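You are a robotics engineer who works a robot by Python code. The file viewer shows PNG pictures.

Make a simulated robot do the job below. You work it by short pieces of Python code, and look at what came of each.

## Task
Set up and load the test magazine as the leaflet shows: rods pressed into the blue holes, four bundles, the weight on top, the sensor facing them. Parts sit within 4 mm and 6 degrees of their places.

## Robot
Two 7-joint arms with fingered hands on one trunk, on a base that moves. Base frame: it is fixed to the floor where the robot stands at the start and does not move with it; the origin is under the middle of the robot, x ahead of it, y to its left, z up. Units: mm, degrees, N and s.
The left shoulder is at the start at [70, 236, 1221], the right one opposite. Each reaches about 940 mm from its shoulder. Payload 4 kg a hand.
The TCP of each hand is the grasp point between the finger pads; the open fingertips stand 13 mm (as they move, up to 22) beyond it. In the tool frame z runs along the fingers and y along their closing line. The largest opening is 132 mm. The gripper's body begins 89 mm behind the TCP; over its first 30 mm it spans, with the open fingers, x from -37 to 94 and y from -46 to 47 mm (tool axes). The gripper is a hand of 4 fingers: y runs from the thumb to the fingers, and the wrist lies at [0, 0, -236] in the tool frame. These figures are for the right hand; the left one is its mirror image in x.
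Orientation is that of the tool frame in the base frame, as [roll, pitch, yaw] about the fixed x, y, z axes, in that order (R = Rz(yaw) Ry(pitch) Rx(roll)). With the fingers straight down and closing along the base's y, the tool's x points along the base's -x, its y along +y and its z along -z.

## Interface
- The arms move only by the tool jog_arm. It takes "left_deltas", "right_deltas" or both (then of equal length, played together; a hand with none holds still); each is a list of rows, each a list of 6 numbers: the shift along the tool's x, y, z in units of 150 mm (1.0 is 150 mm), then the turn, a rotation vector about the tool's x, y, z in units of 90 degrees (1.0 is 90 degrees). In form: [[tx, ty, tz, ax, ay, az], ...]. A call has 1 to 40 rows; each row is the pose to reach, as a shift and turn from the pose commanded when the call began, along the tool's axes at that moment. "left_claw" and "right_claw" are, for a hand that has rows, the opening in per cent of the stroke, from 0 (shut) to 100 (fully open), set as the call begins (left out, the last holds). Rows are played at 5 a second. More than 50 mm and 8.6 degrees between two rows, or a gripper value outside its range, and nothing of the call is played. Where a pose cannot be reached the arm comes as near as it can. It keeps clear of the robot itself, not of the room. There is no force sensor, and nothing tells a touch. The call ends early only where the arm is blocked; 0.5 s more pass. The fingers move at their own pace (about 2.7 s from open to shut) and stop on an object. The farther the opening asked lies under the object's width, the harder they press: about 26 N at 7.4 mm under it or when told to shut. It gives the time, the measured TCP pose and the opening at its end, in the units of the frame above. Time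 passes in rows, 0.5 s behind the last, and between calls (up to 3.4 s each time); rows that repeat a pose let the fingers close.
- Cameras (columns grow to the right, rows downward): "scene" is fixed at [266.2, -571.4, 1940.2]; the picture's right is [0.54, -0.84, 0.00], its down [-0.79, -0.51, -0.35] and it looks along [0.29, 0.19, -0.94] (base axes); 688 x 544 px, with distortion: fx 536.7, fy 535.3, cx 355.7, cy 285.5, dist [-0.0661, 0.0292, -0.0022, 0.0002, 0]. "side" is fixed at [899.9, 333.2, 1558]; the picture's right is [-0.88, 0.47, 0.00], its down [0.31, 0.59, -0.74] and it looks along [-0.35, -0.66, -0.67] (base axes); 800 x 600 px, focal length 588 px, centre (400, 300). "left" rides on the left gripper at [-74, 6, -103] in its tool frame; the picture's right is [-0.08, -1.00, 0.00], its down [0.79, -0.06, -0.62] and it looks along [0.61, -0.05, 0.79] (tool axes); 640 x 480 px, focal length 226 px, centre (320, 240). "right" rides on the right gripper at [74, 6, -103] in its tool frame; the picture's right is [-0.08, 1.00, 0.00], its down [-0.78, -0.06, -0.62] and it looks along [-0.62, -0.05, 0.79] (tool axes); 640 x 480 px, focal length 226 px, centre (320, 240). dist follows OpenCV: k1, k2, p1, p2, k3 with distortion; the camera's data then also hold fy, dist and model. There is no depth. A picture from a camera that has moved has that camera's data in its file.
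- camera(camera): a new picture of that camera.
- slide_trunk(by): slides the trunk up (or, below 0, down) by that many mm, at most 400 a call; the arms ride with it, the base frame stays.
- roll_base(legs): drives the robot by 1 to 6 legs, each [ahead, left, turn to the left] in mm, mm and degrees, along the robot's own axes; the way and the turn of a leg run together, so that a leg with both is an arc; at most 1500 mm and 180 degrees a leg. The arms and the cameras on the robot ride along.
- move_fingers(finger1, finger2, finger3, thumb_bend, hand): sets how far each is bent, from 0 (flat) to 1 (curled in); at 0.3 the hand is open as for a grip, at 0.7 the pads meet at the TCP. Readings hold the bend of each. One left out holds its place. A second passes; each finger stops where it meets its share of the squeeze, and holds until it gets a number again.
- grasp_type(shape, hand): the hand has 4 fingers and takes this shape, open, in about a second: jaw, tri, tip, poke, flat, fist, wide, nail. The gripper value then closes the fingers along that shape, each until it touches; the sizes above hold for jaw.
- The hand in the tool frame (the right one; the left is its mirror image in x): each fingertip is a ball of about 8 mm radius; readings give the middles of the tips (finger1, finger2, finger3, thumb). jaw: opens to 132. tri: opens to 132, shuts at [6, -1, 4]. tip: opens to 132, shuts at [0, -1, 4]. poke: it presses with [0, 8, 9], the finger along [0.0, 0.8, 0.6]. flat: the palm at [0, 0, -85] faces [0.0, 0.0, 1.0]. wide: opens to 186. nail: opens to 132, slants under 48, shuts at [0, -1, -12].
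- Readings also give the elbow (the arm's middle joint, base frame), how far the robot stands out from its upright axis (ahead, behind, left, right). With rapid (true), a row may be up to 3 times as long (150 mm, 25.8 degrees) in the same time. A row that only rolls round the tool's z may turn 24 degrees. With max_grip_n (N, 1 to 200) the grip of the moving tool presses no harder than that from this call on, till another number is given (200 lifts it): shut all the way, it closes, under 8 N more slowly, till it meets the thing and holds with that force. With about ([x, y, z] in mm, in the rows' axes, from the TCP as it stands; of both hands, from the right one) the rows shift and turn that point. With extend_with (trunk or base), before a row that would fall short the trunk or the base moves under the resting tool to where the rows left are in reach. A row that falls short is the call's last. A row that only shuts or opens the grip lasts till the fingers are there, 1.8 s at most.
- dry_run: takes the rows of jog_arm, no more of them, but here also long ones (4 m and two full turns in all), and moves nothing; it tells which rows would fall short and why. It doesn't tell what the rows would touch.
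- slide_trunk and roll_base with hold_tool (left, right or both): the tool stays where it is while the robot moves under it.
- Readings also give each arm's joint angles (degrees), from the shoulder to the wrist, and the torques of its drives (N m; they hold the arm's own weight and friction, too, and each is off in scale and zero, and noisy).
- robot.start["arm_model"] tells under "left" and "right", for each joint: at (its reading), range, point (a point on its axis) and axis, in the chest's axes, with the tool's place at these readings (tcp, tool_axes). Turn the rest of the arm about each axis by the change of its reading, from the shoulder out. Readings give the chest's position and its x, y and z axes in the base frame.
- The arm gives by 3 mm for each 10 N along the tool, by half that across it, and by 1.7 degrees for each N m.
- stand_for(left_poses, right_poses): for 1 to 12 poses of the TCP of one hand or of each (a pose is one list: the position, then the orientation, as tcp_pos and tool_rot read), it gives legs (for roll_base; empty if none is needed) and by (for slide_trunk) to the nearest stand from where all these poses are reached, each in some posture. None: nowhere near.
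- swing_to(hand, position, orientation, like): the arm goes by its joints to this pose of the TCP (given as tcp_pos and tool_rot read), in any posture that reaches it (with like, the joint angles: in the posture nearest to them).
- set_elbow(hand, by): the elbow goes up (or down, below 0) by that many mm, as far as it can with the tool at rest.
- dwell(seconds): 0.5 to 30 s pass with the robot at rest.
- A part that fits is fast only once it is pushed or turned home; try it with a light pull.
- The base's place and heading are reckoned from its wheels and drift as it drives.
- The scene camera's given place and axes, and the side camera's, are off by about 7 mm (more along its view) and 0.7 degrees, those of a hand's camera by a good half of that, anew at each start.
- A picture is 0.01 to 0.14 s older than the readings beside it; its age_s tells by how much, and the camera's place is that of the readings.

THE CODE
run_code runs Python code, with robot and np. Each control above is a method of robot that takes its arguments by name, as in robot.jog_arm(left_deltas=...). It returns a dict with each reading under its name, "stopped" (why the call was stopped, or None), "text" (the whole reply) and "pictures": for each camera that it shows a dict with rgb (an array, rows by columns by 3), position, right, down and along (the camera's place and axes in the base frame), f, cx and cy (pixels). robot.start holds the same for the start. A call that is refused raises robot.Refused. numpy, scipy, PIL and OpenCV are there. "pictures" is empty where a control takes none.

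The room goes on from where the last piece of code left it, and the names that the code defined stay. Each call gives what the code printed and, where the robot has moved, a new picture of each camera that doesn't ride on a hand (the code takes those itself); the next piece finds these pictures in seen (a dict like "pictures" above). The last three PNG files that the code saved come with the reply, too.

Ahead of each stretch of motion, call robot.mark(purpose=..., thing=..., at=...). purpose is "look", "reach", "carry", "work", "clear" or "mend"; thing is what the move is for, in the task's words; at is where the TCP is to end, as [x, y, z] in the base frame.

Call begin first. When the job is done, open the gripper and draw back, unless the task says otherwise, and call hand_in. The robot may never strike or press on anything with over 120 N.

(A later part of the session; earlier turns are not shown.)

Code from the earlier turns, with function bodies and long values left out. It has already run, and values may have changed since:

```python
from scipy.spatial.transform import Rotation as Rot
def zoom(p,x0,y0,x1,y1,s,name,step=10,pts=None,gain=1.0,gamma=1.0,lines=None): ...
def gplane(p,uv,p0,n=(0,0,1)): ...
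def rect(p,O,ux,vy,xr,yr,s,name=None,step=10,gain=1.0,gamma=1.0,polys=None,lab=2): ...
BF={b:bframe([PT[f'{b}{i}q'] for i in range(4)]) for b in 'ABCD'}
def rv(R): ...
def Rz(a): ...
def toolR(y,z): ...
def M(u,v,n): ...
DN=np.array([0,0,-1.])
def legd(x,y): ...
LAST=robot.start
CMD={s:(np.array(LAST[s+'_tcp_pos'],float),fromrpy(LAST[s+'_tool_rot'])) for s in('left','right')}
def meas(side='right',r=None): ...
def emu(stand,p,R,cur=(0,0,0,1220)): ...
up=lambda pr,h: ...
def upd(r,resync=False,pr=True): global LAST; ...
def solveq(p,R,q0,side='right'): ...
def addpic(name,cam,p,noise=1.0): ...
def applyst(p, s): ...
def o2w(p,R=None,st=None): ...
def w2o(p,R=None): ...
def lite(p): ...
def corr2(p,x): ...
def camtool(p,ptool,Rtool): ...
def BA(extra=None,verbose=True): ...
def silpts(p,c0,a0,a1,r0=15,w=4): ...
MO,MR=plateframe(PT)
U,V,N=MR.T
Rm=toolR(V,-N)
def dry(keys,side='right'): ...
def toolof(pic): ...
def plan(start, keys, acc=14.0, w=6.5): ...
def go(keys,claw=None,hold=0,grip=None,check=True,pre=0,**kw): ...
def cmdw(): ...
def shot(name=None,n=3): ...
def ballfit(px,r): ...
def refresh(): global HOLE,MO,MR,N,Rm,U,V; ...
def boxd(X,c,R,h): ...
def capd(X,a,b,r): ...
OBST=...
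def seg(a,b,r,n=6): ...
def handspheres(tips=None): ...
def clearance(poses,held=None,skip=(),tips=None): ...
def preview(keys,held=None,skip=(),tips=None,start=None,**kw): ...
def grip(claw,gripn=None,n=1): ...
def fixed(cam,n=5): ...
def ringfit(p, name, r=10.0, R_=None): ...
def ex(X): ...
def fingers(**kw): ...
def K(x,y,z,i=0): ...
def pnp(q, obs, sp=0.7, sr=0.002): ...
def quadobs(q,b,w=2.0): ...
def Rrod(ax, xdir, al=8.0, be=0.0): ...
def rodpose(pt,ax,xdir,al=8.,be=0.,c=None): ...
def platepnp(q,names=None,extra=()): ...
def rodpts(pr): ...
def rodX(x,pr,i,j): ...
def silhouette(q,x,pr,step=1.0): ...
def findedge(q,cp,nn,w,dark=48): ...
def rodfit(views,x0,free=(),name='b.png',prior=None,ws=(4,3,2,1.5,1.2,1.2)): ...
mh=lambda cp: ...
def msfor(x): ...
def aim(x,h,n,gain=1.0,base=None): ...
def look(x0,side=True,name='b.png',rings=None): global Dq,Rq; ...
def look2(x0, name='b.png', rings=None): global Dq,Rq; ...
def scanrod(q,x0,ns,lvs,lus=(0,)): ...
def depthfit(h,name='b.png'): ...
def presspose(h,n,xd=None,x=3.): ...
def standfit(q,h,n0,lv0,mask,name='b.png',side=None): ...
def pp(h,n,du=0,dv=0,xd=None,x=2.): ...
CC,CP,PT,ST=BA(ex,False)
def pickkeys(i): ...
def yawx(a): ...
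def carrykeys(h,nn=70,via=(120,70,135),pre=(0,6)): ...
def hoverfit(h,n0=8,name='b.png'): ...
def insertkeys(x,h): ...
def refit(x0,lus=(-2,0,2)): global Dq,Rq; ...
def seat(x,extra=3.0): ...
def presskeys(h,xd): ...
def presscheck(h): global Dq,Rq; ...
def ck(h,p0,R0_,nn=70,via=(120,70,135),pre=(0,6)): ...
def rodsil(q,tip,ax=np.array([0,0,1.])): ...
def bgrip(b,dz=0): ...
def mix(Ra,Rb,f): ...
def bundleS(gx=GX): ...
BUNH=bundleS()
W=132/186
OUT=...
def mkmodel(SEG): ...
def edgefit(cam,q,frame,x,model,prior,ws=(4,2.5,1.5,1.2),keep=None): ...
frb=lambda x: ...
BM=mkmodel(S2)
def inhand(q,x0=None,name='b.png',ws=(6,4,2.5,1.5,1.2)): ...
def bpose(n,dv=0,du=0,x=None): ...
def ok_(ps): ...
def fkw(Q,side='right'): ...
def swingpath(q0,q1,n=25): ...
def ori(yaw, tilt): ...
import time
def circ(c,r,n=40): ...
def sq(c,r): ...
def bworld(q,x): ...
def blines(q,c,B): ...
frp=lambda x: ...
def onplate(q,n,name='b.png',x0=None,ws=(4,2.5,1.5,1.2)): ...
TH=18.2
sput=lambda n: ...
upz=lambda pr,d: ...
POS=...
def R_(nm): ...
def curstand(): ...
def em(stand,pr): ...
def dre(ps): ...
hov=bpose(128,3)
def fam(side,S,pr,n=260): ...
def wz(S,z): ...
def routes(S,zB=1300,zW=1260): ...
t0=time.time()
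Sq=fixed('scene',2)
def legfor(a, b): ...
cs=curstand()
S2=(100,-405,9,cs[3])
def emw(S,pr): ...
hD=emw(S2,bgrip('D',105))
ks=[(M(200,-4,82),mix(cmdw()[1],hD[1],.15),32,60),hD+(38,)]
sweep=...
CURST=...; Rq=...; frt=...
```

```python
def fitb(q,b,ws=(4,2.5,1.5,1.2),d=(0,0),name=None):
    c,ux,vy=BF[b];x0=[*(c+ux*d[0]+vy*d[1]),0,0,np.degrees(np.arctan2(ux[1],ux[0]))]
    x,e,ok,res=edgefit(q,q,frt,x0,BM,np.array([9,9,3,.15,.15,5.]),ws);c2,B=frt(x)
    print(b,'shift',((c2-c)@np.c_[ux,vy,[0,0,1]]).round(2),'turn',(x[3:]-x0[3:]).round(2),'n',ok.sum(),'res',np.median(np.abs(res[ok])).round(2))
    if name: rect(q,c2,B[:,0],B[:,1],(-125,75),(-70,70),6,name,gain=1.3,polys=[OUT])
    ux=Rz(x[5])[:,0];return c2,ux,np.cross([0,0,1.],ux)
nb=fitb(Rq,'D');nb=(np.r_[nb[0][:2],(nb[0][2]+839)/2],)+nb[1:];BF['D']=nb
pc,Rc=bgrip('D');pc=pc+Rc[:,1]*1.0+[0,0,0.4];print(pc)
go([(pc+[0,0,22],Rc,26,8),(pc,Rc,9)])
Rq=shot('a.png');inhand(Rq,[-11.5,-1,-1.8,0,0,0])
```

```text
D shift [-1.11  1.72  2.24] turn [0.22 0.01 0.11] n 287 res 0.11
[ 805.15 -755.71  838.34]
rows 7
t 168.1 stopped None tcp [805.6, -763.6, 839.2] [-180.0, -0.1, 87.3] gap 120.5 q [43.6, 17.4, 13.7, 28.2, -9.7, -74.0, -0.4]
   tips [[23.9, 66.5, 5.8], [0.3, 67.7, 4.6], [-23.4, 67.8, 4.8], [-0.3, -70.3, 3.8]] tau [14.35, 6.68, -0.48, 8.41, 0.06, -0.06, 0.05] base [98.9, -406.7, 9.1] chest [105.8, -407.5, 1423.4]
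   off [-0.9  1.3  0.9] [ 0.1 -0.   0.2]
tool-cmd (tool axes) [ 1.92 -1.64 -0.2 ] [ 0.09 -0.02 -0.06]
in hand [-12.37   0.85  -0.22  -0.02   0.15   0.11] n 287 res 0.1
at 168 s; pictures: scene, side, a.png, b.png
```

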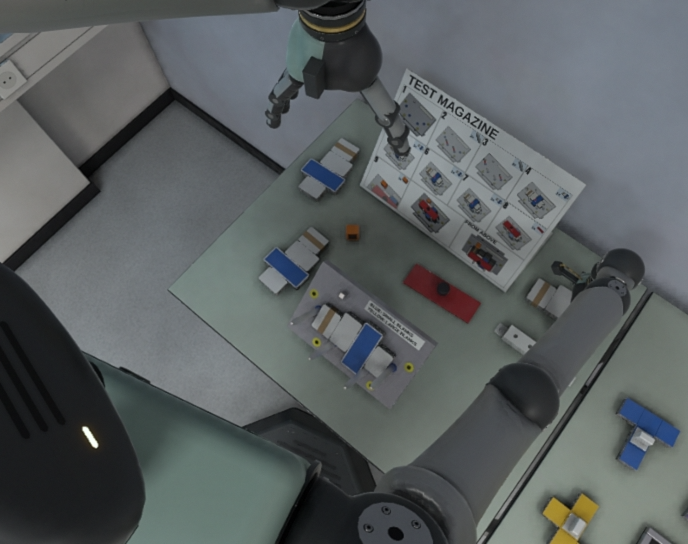

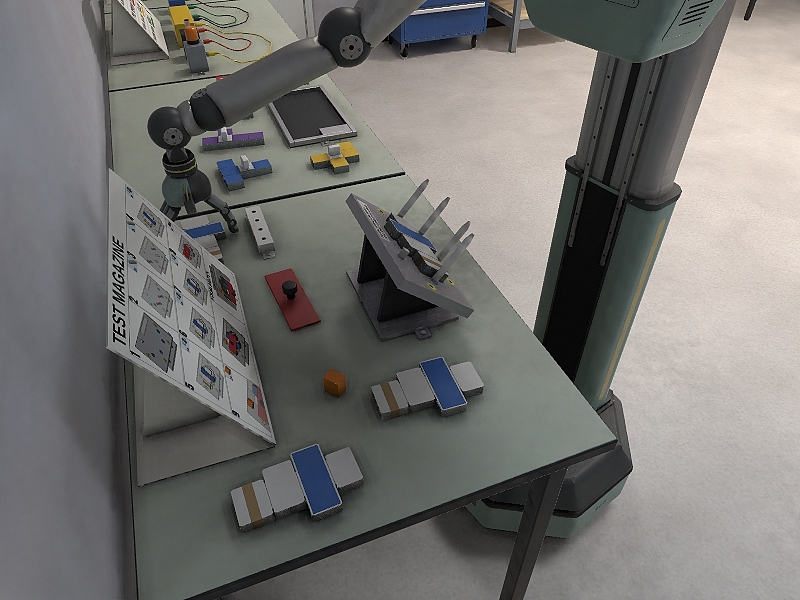

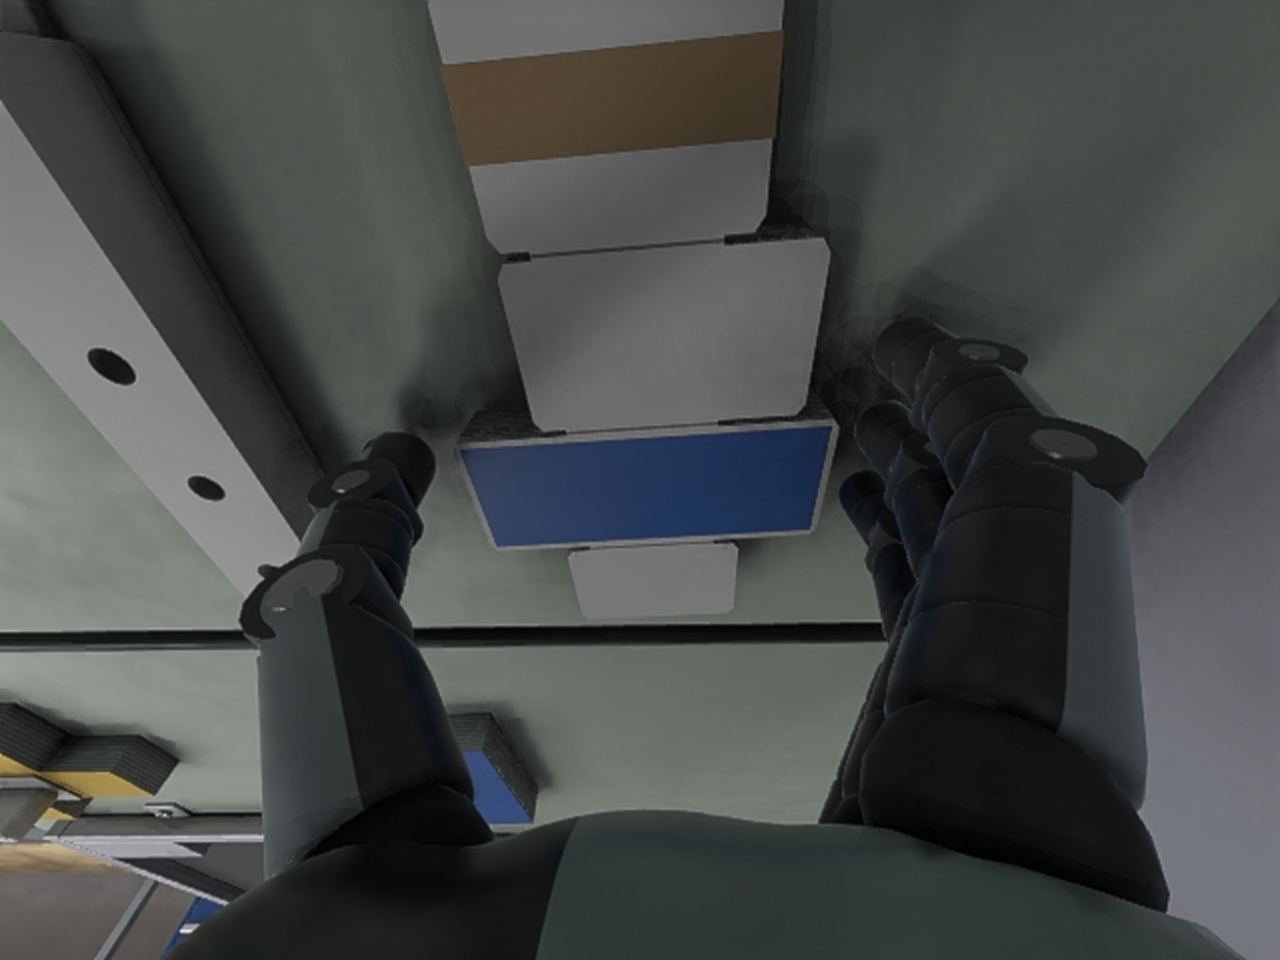

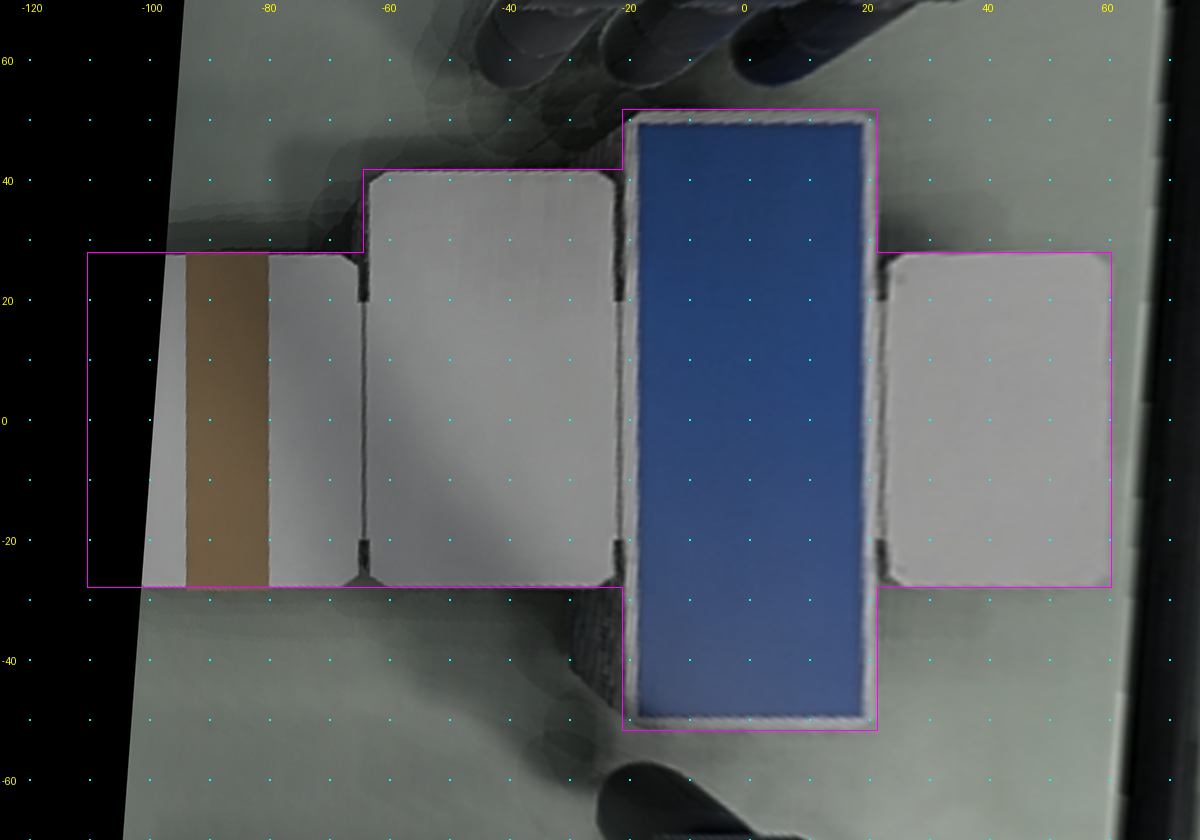

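```python
pc=pc+[0,0,-2.0]+Rc[:,1]*1.2-Rc[:,0]*1.0
go([(pc,Rc,3)],claw=60*W,grip=18,hold=5)
robot.mark(purpose='carry',thing='second bundle into the magazine',at=[float(v) for v in bpose(TH)[0]])
go([(pc+[0,0,8],Rc,3.5,2),(pc+[0,0,24],Rc,9)],pre=1)
Rq=shot('a.png');XH=inhand(Rq,[-11.5,-1,-2.2,0,0,0])
```

```text
rows 6
t 169.8 stopped None tcp [808.0, -765.5, 836.5] [179.9, -0.1, 87.3] gap 91.1 q [45.0, 17.8, 13.2, 25.3, -9.2, -72.4, -1.0]
   tips [[23.0, 45.4, 5.0], [-0.5, 54.7, 6.0], [-23.3, 55.3, 4.9], [0.0, -60.9, 3.3]] tau [14.99, 6.82, -0.69, 7.94, 0.16, -0.08, -0.03] base [98.9, -406.7, 9.1] chest [105.7, -407.5, 1423.4]
   off [0.3 0.4 0.2] [ 0.1 -0.1  0.2]
rows 6
t 171.4 stopped None tcp [805.3, -765.5, 861.0] [-180.0, -0.1, 87.3] gap 89.7 q [41.1, 16.9, 15.4, 36.1, -11.5, -79.6, 0.8]
   tips [[23.0, 45.4, 5.0], [-0.5, 54.7, 6.0], [-23.3, 55.3, 4.9], [0.0, -60.9, 3.3]] tau [15.36, 8.26, -0.59, 8.97, 0.13, 0.14, -0.02] base [98.9, -406.7, 9.1] chest [105.9, -407.6, 1423.4]
   off [-2.4  0.4  0.7] [ 0.1 -0.   0.2]
tool-cmd (tool axes) [-0.33 -1.74 -0.29] [ 0.1  -0.01 -0.17]
in hand [-11.61  -2.46  -3.12   0.44  -0.39  -0.4 ] n 283 res 0.11
at 171 s; pictures: scene, side, a.png, b.png
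```

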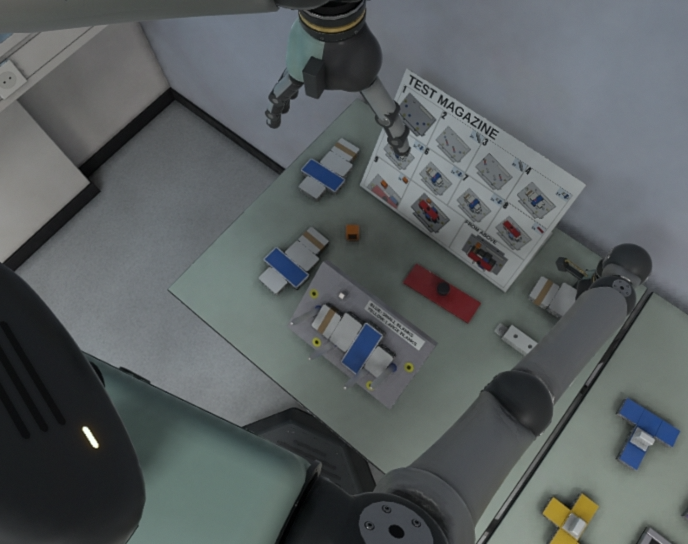

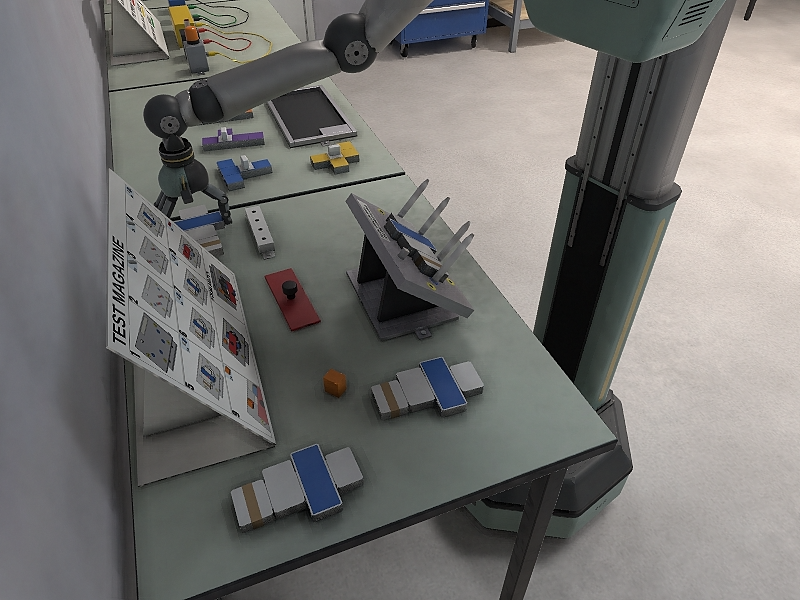

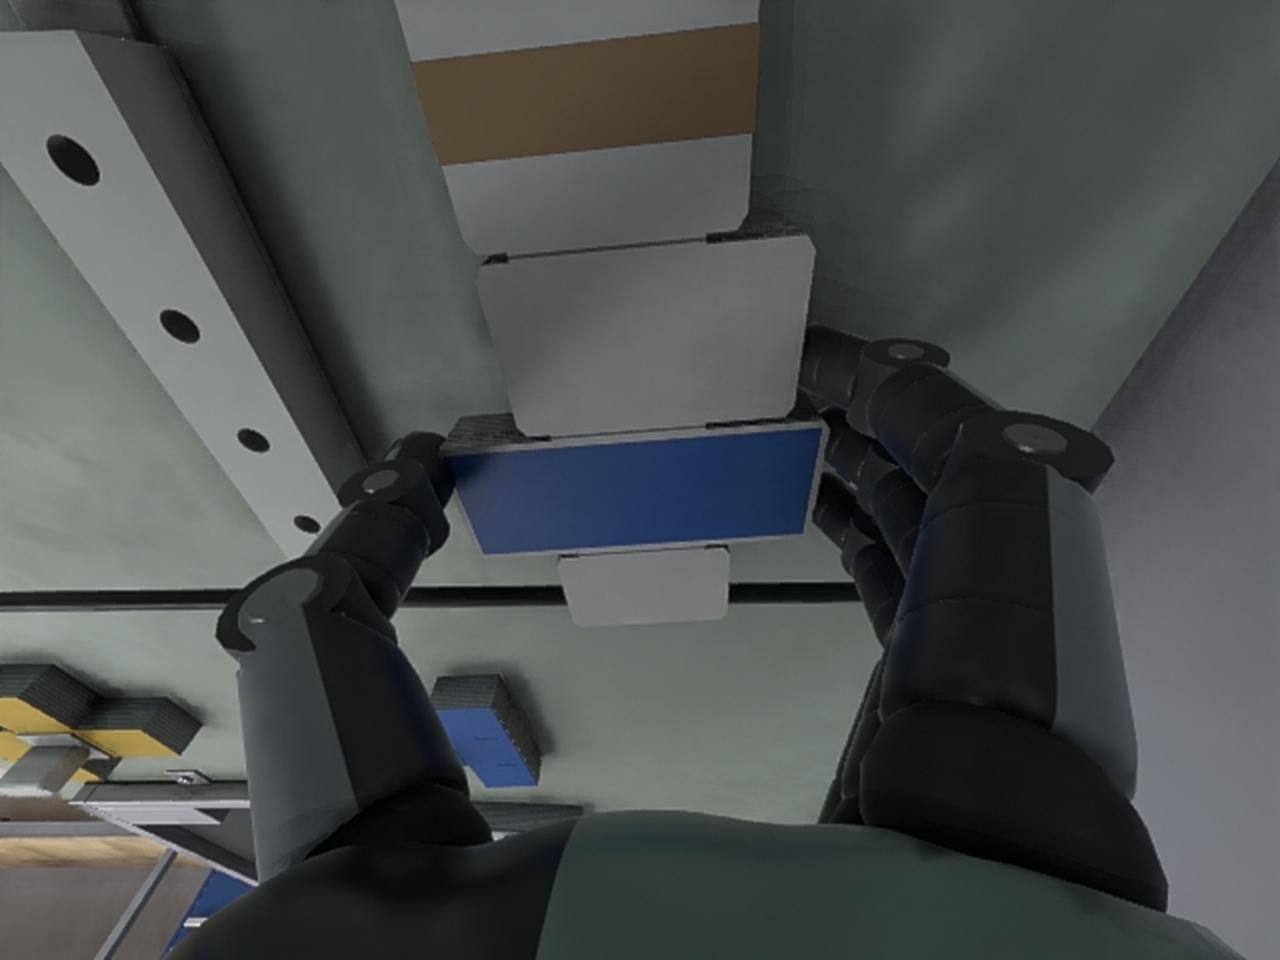

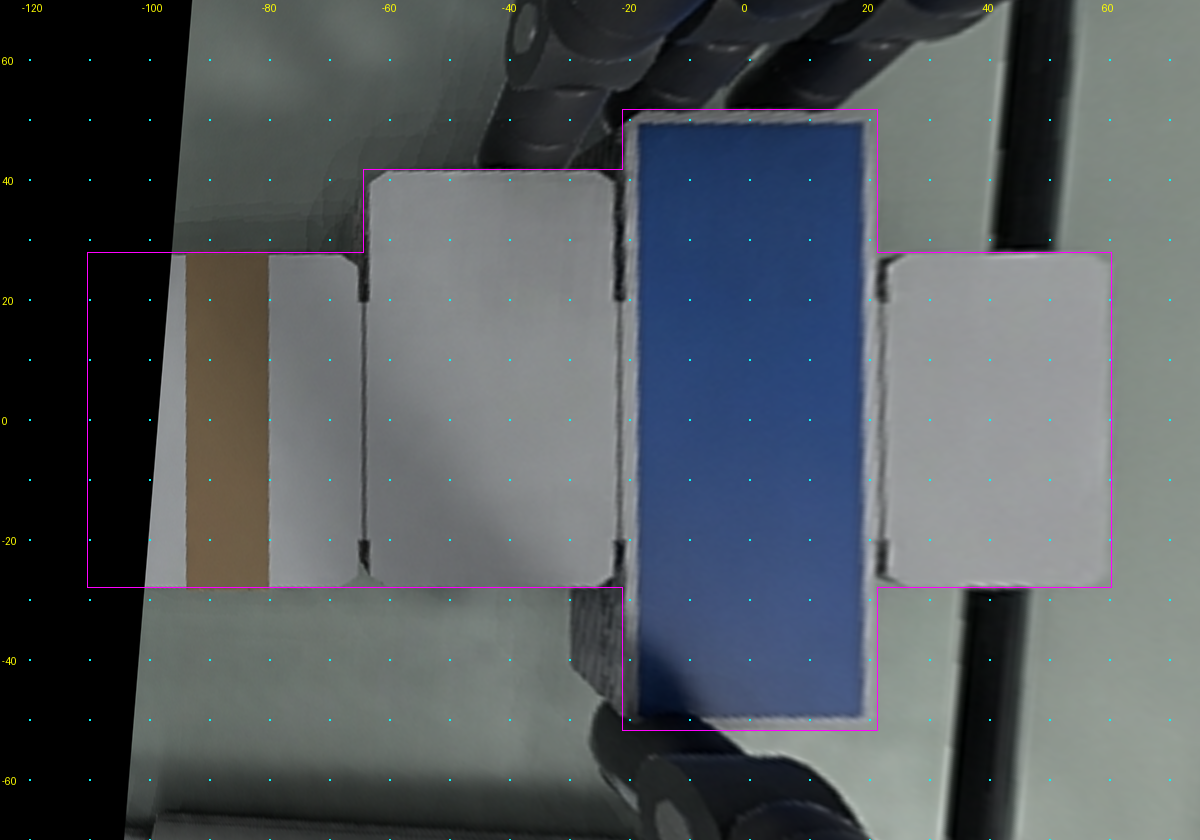

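```python
del OBST['bD']
cs=curstand();print(cs,[l for l in LAST['text'].split('\n') if 'trunk' in l])
UPZ=34
cs2=cs[:3]+(cs[3]+UPZ,)
S3=(50,152,8,cs2[3])   # odometry
def emw2(S,pr,cur): return o2w(*emu(S,*w2o(*pr),cur))
def drive(pr,a,b,n=30):
    out=[]
    for f in np.linspace(0,1,n): out.append(o2w(*emu(a,*w2o(*pr),tuple(np.array(a)+(np.array(b)-np.array(a))*f))))
    return out
p0,R0_=cmdw();st_=(p0+[0,0,UPZ],R0_)
for n,dv,du in [(150,0,0),(150,-15,30),(140,-10,60),(160,0,40),(135,0,120)]:
    cp=emw2(S3,bpose(n,dv,du),cs2)
    ks=[(p0+[-15,-5,UPZ+60],mix(R0_,cp[1],.05),22,45),cp+(40,)]
    ps=plan(st_,ks,w=6);print((n,dv,du),cp[0].round());clearance(ps,BUNH);clearance(drive(cp,cs2,S3),BUNH)
    sh=lambda L:[(p-[0,0,UPZ],R) for p,R in L]
    print(ok_(sh(ps+[emw2(S3,b_,cs2) for b_ in(bpose(110,2),bpose(18),bpose(110))])))
```

```text
(98.9, -406.7, 9.1, 1423.4) ['trunk travel left (down, up): [-902.0, 38.0]']
(150, 0, 0) [ 441. -962. 1049.]
clearance 15 rows {}
clearance 30 rows {'held:rB4': (23.5, 20)}
OK
(150, -15, 30) [ 427. -991. 1039.]
clearance 16 rows {}
clearance 30 rows {'held:rB4': (26.3, 21)}
OK
(140, -10, 60) [  435. -1022.  1035.]
clearance 16 rows {}
clearance 30 rows {'held:rB3': (29.2, 25), 'held:rB4': (20.9, 23)}
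OK
(160, 0, 40) [  432. -1001.  1057.]
clearance 16 rows {}
clearance 30 rows {}
OK
(135, 0, 120) [  440. -1082.  1038.]
clearance 17 rows {}
clearance 30 rows {'held:rB4': (23.7, 26)}
OK
at 171 s; pictures: scene, side
```

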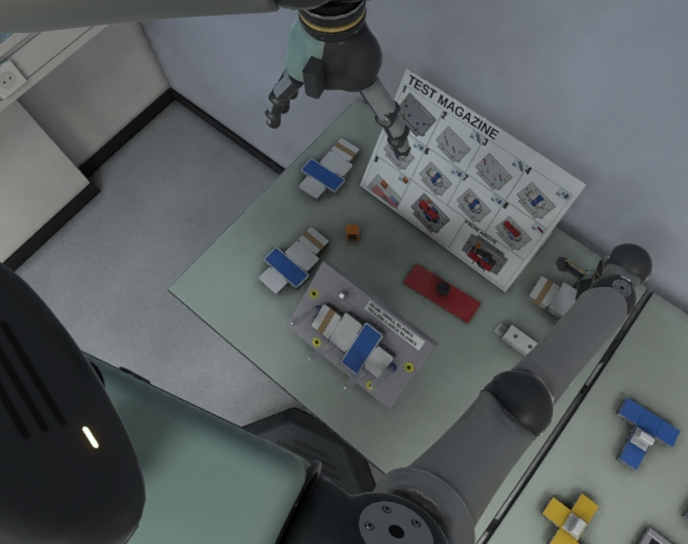

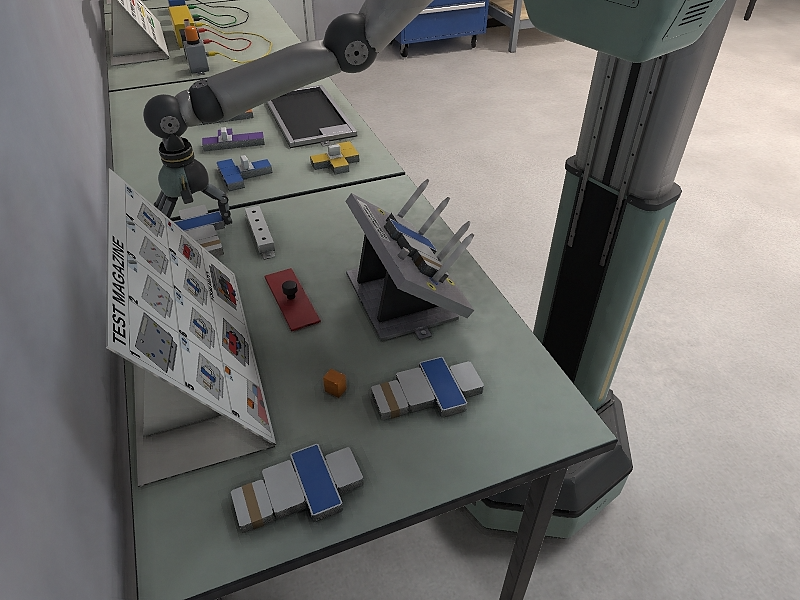

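```python
cm=CMD['right']
r=upd(robot.slide_trunk(by=UPZ));dz=r['chest position'][2]-cs[3];print('rose',dz,meas()[0]-cm[0]);CMD['right']=(cm[0]+[0,0,UPZ],cm[1])
cs2=curstand();S3=S3[:3]+(cs2[3],)
p0,R0_=cmdw();cp=emw2(S3,bpose(165,-10,20),cs2)
ks=[(p0+[-15,-5,60],mix(R0_,cp[1],.05),22,45),cp+(40,)]
o=ok_(plan(cmdw(),ks,w=6)+[emw2(S3,b_,cs2) for b_ in(bpose(110,2),bpose(18),bpose(110))]);print(o)
if o=='OK':
    go(ks,w=6);print(LAST['right_elbow'])
    def armclear(Q,shift=None,rad=58):
        pts=fkw(Q)[1];out={}
        for P_ in pts:
            X=np.concatenate([np.linspace(P_[2],P_[3],8),np.linspace(P_[3],P_[4],8),np.linspace(P_[4],P_[6],3)]);X=np.array([o2w(x_) for x_ in X])
            for s_ in (shift if shift is not None else [np.zeros(3)]):
                for k,f in OBST.items(): out[k]=min(out.get(k,1e9),float((f(X+s_)-rad).min()))
        print('arm',{k:round(v) for k,v in out.items() if v<90})
    armclear(LAST['right_joint angles'],[np.array([S3[0]-cs2[0],S3[1]-cs2[1],0])*f for f in np.linspace(0,1,25)])
    clearance(drive(cmdw(),cs2,S3),BUNH);print(legfor(cs2,S3))
    Rq=shot('a.png');XH=inhand(Rq,XH,None)
```

```text
t 172.5 stopped None tcp [806.7, -765.5, 893.2] [-180.0, -0.1, 87.3] gap 89.7 q [41.2, 17.0, 15.4, 36.1, -11.6, -79.7, 0.9]
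   tips [[23.0, 45.4, 5.0], [-0.5, 54.7, 6.0], [-23.3, 55.3, 4.9], [0.0, -60.9, 3.3]] tau [14.16, 8.2, -0.02, 9.28, 0.03, -0.08, 0.11] base [98.9, -406.7, 9.1] chest [107.4, -407.8, 1454.4]
rose 31.0 [-0.99  0.41 32.86]
OK
rows 16
t 176.7 stopped None tcp [422.8, -986.7, 1058.1] [139.7, -0.2, 84.9] gap 89.0 q [41.2, 6.0, 113.5, 119.0, -0.8, -115.4, -101.9]
   tips [[22.4, 43.6, 5.6], [0.1, 54.0, 4.8], [-22.8, 53.9, 4.7], [0.0, -60.9, 3.3]] tau [6.17, 9.29, -8.32, 6.98, -0.23, -0.11, 0.03] base [98.9, -406.7, 9.1] chest [104.3, -407.4, 1456.5]
   off [-0.8  2.4  4. ] [-0.3  0.1  0. ]
[432.6, -657.0, 1188.9]
arm {}
clearance 30 rows {}
[34.707272054315006, 559.7695656526943, -1.0999999999999996]
tool-cmd (tool axes) [-0.05 -0.2  -2.53] [ 0.24 -0.26 -0.23]
in hand [-11.85  -2.37  -3.4    0.45  -0.7   -0.43] n 287 res 0.1
at 177 s; pictures: scene, side, a.png
```

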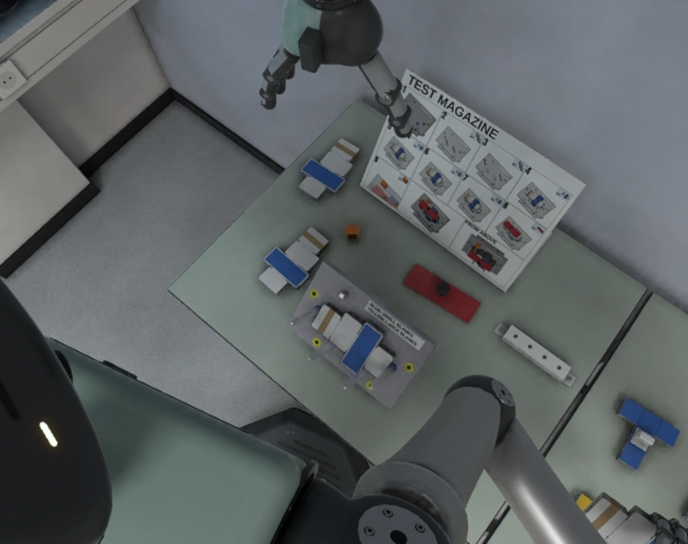

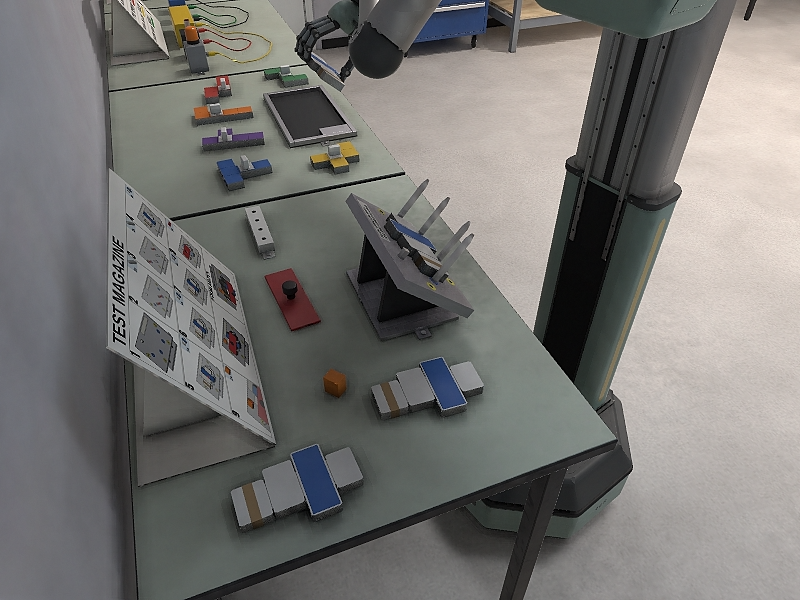

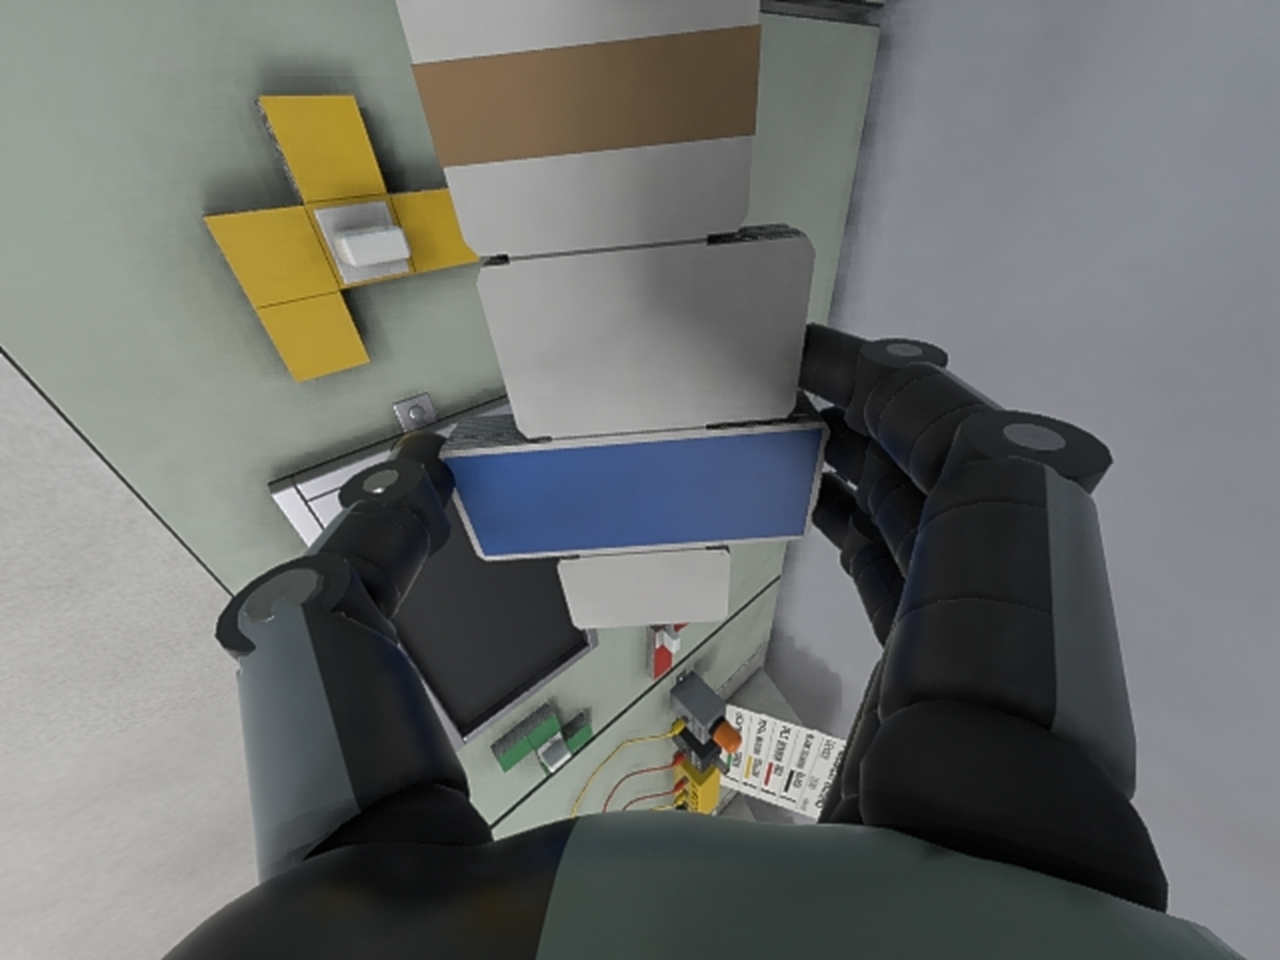

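```python
pre=[];cs2=curstand()
for S in [(50,160,8),(50,160,6),(60,170,8),(40,150,10),(50,175,10),(35,160,8),(65,160,8)]:
    r_=routes(S+(cs2[3],),1290,1260);print(S,[a[:42] for a in r_] if isinstance(r_,list) else r_)
```

```text
(50, 160, 8) ["(row 4: the arm would meet the robot's bod", "(row 4: the arm would meet the robot's bod", '(row 6: the arm is stretched; short by 7.0', 'OK']
(50, 160, 6) ["(row 4: the arm would meet the robot's bod", "(row 4: the arm would meet the robot's bod", '(row 6: the arm is stretched; short by 20.', 'OK']
(60, 170, 8) ["(row 4: the arm would meet the robot's bod", "(row 4: the arm would meet the robot's bod", 'OK', 'OK']
(40, 150, 10) ["(row 4: the arm would meet the robot's bod", "(row 4: the arm would meet the robot's bod", 'OK', 'OK']
(50, 175, 10) ["(row 4: the arm would meet the robot's bod", "(row 4: the arm would meet the robot's bod", '(row 6: the arm is stretched; short by 30.', 'OK']
(35, 160, 8) ["(row 4: the arm would meet the robot's bod", "(row 4: the arm would meet the robot's bod", '(row 5: the arm is stretched; short by 7.0', 'OK']
(65, 160, 8) ["(row 4: the arm would meet the robot's bod", "(row 4: the arm would meet the robot's bod", '(row 8: joint 6 at its end; short by 10.0 ', 'OK']
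at 177 s; pictures: scene, side
```

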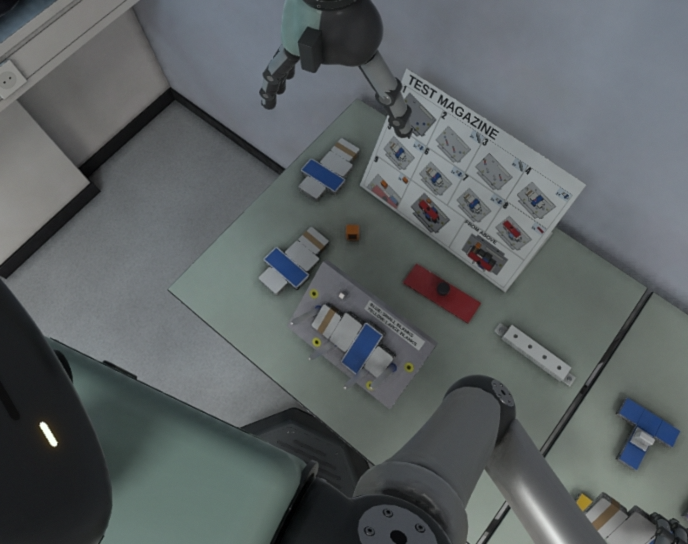

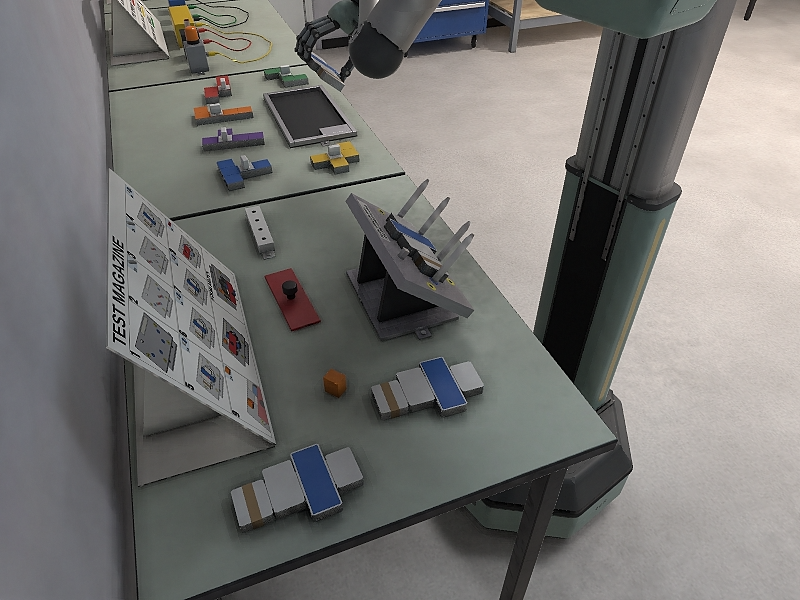

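```python
def ori2(Rp,yaw,tilt):
    # from the plate's hand pose (0,0) toward the pick pose Rp (1,1)
    Rd=toolR(np.cross(DN,-U),DN);T=Rot.from_matrix(Rm@Rd.T).as_rotvec();return Rot.from_rotvec(T*(1-tilt)).as_matrix()@mix(Rd,Rp,yaw)
A=POS['A'][1];B=POS['B'][1]
for S in [(50,160,8),(45,150,10)]:
  S=S+(cs2[3],);h=[em(S,hov),em(S,bpose(18)),em(S,bpose(110))]
  for uvn,yw,tl in [((-60,130,110),.3,.5),((-100,130,100),.5,.8),((-100,130,100),.5,.3),((-60,160,90),.3,.8),((-130,90,125),.4,.9),((-130,90,125),.2,.5),((-150,60,130),.3,1)]:
    v=(M(*uvn),ori2(A,yw,tl))
    a=dre(h+[em(S,v),em(S,bgrip('A',70)),em(S,bgrip('A')),em(S,bgrip('A',70)),em(S,v),em(S,hov),em(S,bpose(36))])
    print(S[:3],uvn,yw,tl,a[:60])
```

```text
(50, 160, 8) (-60, 130, 110) 0.3 0.5 OK
(50, 160, 8) (-100, 130, 100) 0.5 0.8 (row 4: joint 6 at its end; short by 25.0 mm and 8.0
(50, 160, 8) (-100, 130, 100) 0.5 0.3 OK
(50, 160, 8) (-60, 160, 90) 0.3 0.8 (row 4: joint 6 at its end; short by 25.0 mm and 6.0
(50, 160, 8) (-130, 90, 125) 0.4 0.9 (row 4: joint 6 at its end; short by 38.0 mm and 12.
(50, 160, 8) (-130, 90, 125) 0.2 0.5 (row 4: the arm would meet the robot's body; short by 86.0 m
(50, 160, 8) (-150, 60, 130) 0.3 1 (row 4: the arm would meet the robot's body; short by 112.0 
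(45, 150, 10) (-60, 130, 110) 0.3 0.5 OK
(45, 150, 10) (-100, 130, 100) 0.5 0.8 (row 4: joint 6 at its end; short by 26.0 mm and 8.0
(45, 150, 10) (-100, 130, 100) 0.5 0.3 OK
(45, 150, 10) (-60, 160, 90) 0.3 0.8 (row 4: joint 6 at its end; short by 27.0 mm and 6.0
(45, 150, 10) (-130, 90, 125) 0.4 0.9 (row 4: joint 6 at its end; short by 39.0 mm and 12.
(45, 150, 10) (-130, 90, 125) 0.2 0.5 (row 4: the arm would meet the robot's body; short by 86.0 m
(45, 150, 10) (-150, 60, 130) 0.3 1 (row 4: the arm would meet the robot's body; short by 113.0
at 177 s; pictures: scene, side
```

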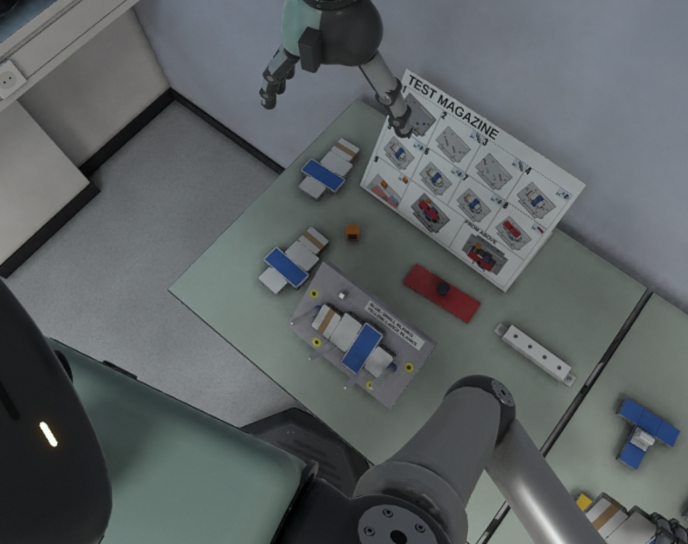

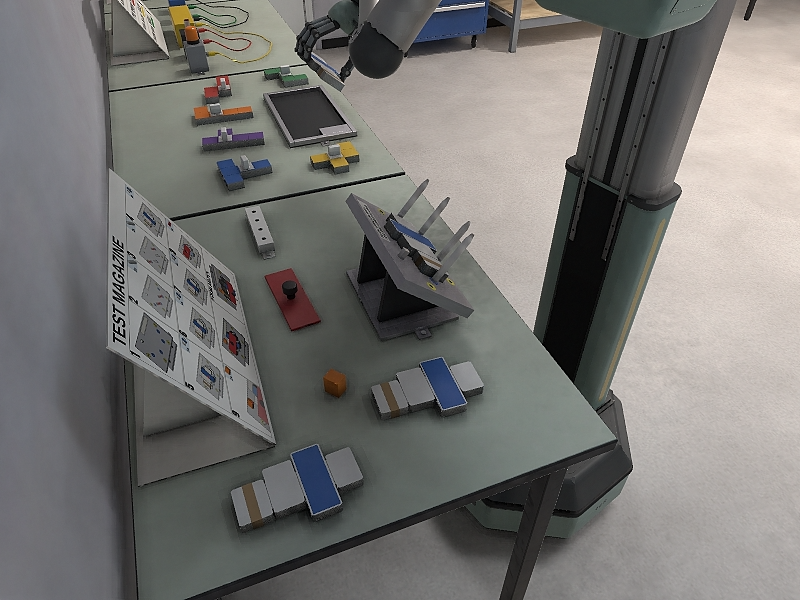

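```python
S3=(50,156,cs2[2],cs2[3]);clearance(drive(cmdw(),cs2,S3),BUNH);lg=legfor(cs2,S3);print(lg)
r=upd(robot.roll_base(legs=[lg]),True)
ST.append(ST[CURST].copy());CURST+=1
Rq=shot('a.png');XH=inhand(Rq,XH,None)
c,B=bworld(Rq,XH);print('bundle in plate',(c-MO)@MR,np.degrees(Rot.from_matrix(MR.T@B).as_rotvec()))
Dq=fixed('side',5);Sq=fixed('scene',5)
zoom(Dq,400,130,520,270,8,'c.png',gain=1.3,lines=blines(Dq,c,B))
zoom(Sq,265,310,400,430,8,'b.png',gain=1.4,lines=blines(Sq,c,B)[:1])
```

```text
clearance 30 rows {}
[40.711009293978314, 563.3516785474822, 0.0]
t 180.5 stopped None tcp [369.1, -413.3, 1056.9] [139.6, -0.5, 85.1] gap 89.0 q [41.4, 6.2, 113.7, 118.8, -0.7, -115.5, -102.0]
   tips [[22.4, 43.6, 5.6], [0.1, 54.0, 4.8], [-22.8, 53.9, 4.7], [0.0, -60.9, 3.3]] tau [5.34, 10.08, -8.84, 6.67, -0.2, -0.09, 0.07] base [46.3, 166.6, 9.3] chest [49.1, 165.2, 1457.6]
tool-cmd (tool axes) [-0.25  1.65 -0.72] [-0.12 -0.15 -0.01]
in hand [-11.85  -2.33  -3.39   0.4   -0.63  -0.46] n 286 res 0.1
bundle in plate [ 22.02 -10.37 184.19] [0.17 0.42 1.13]
at 180 s; pictures: scene, side, a.png, c.png, b.png
```

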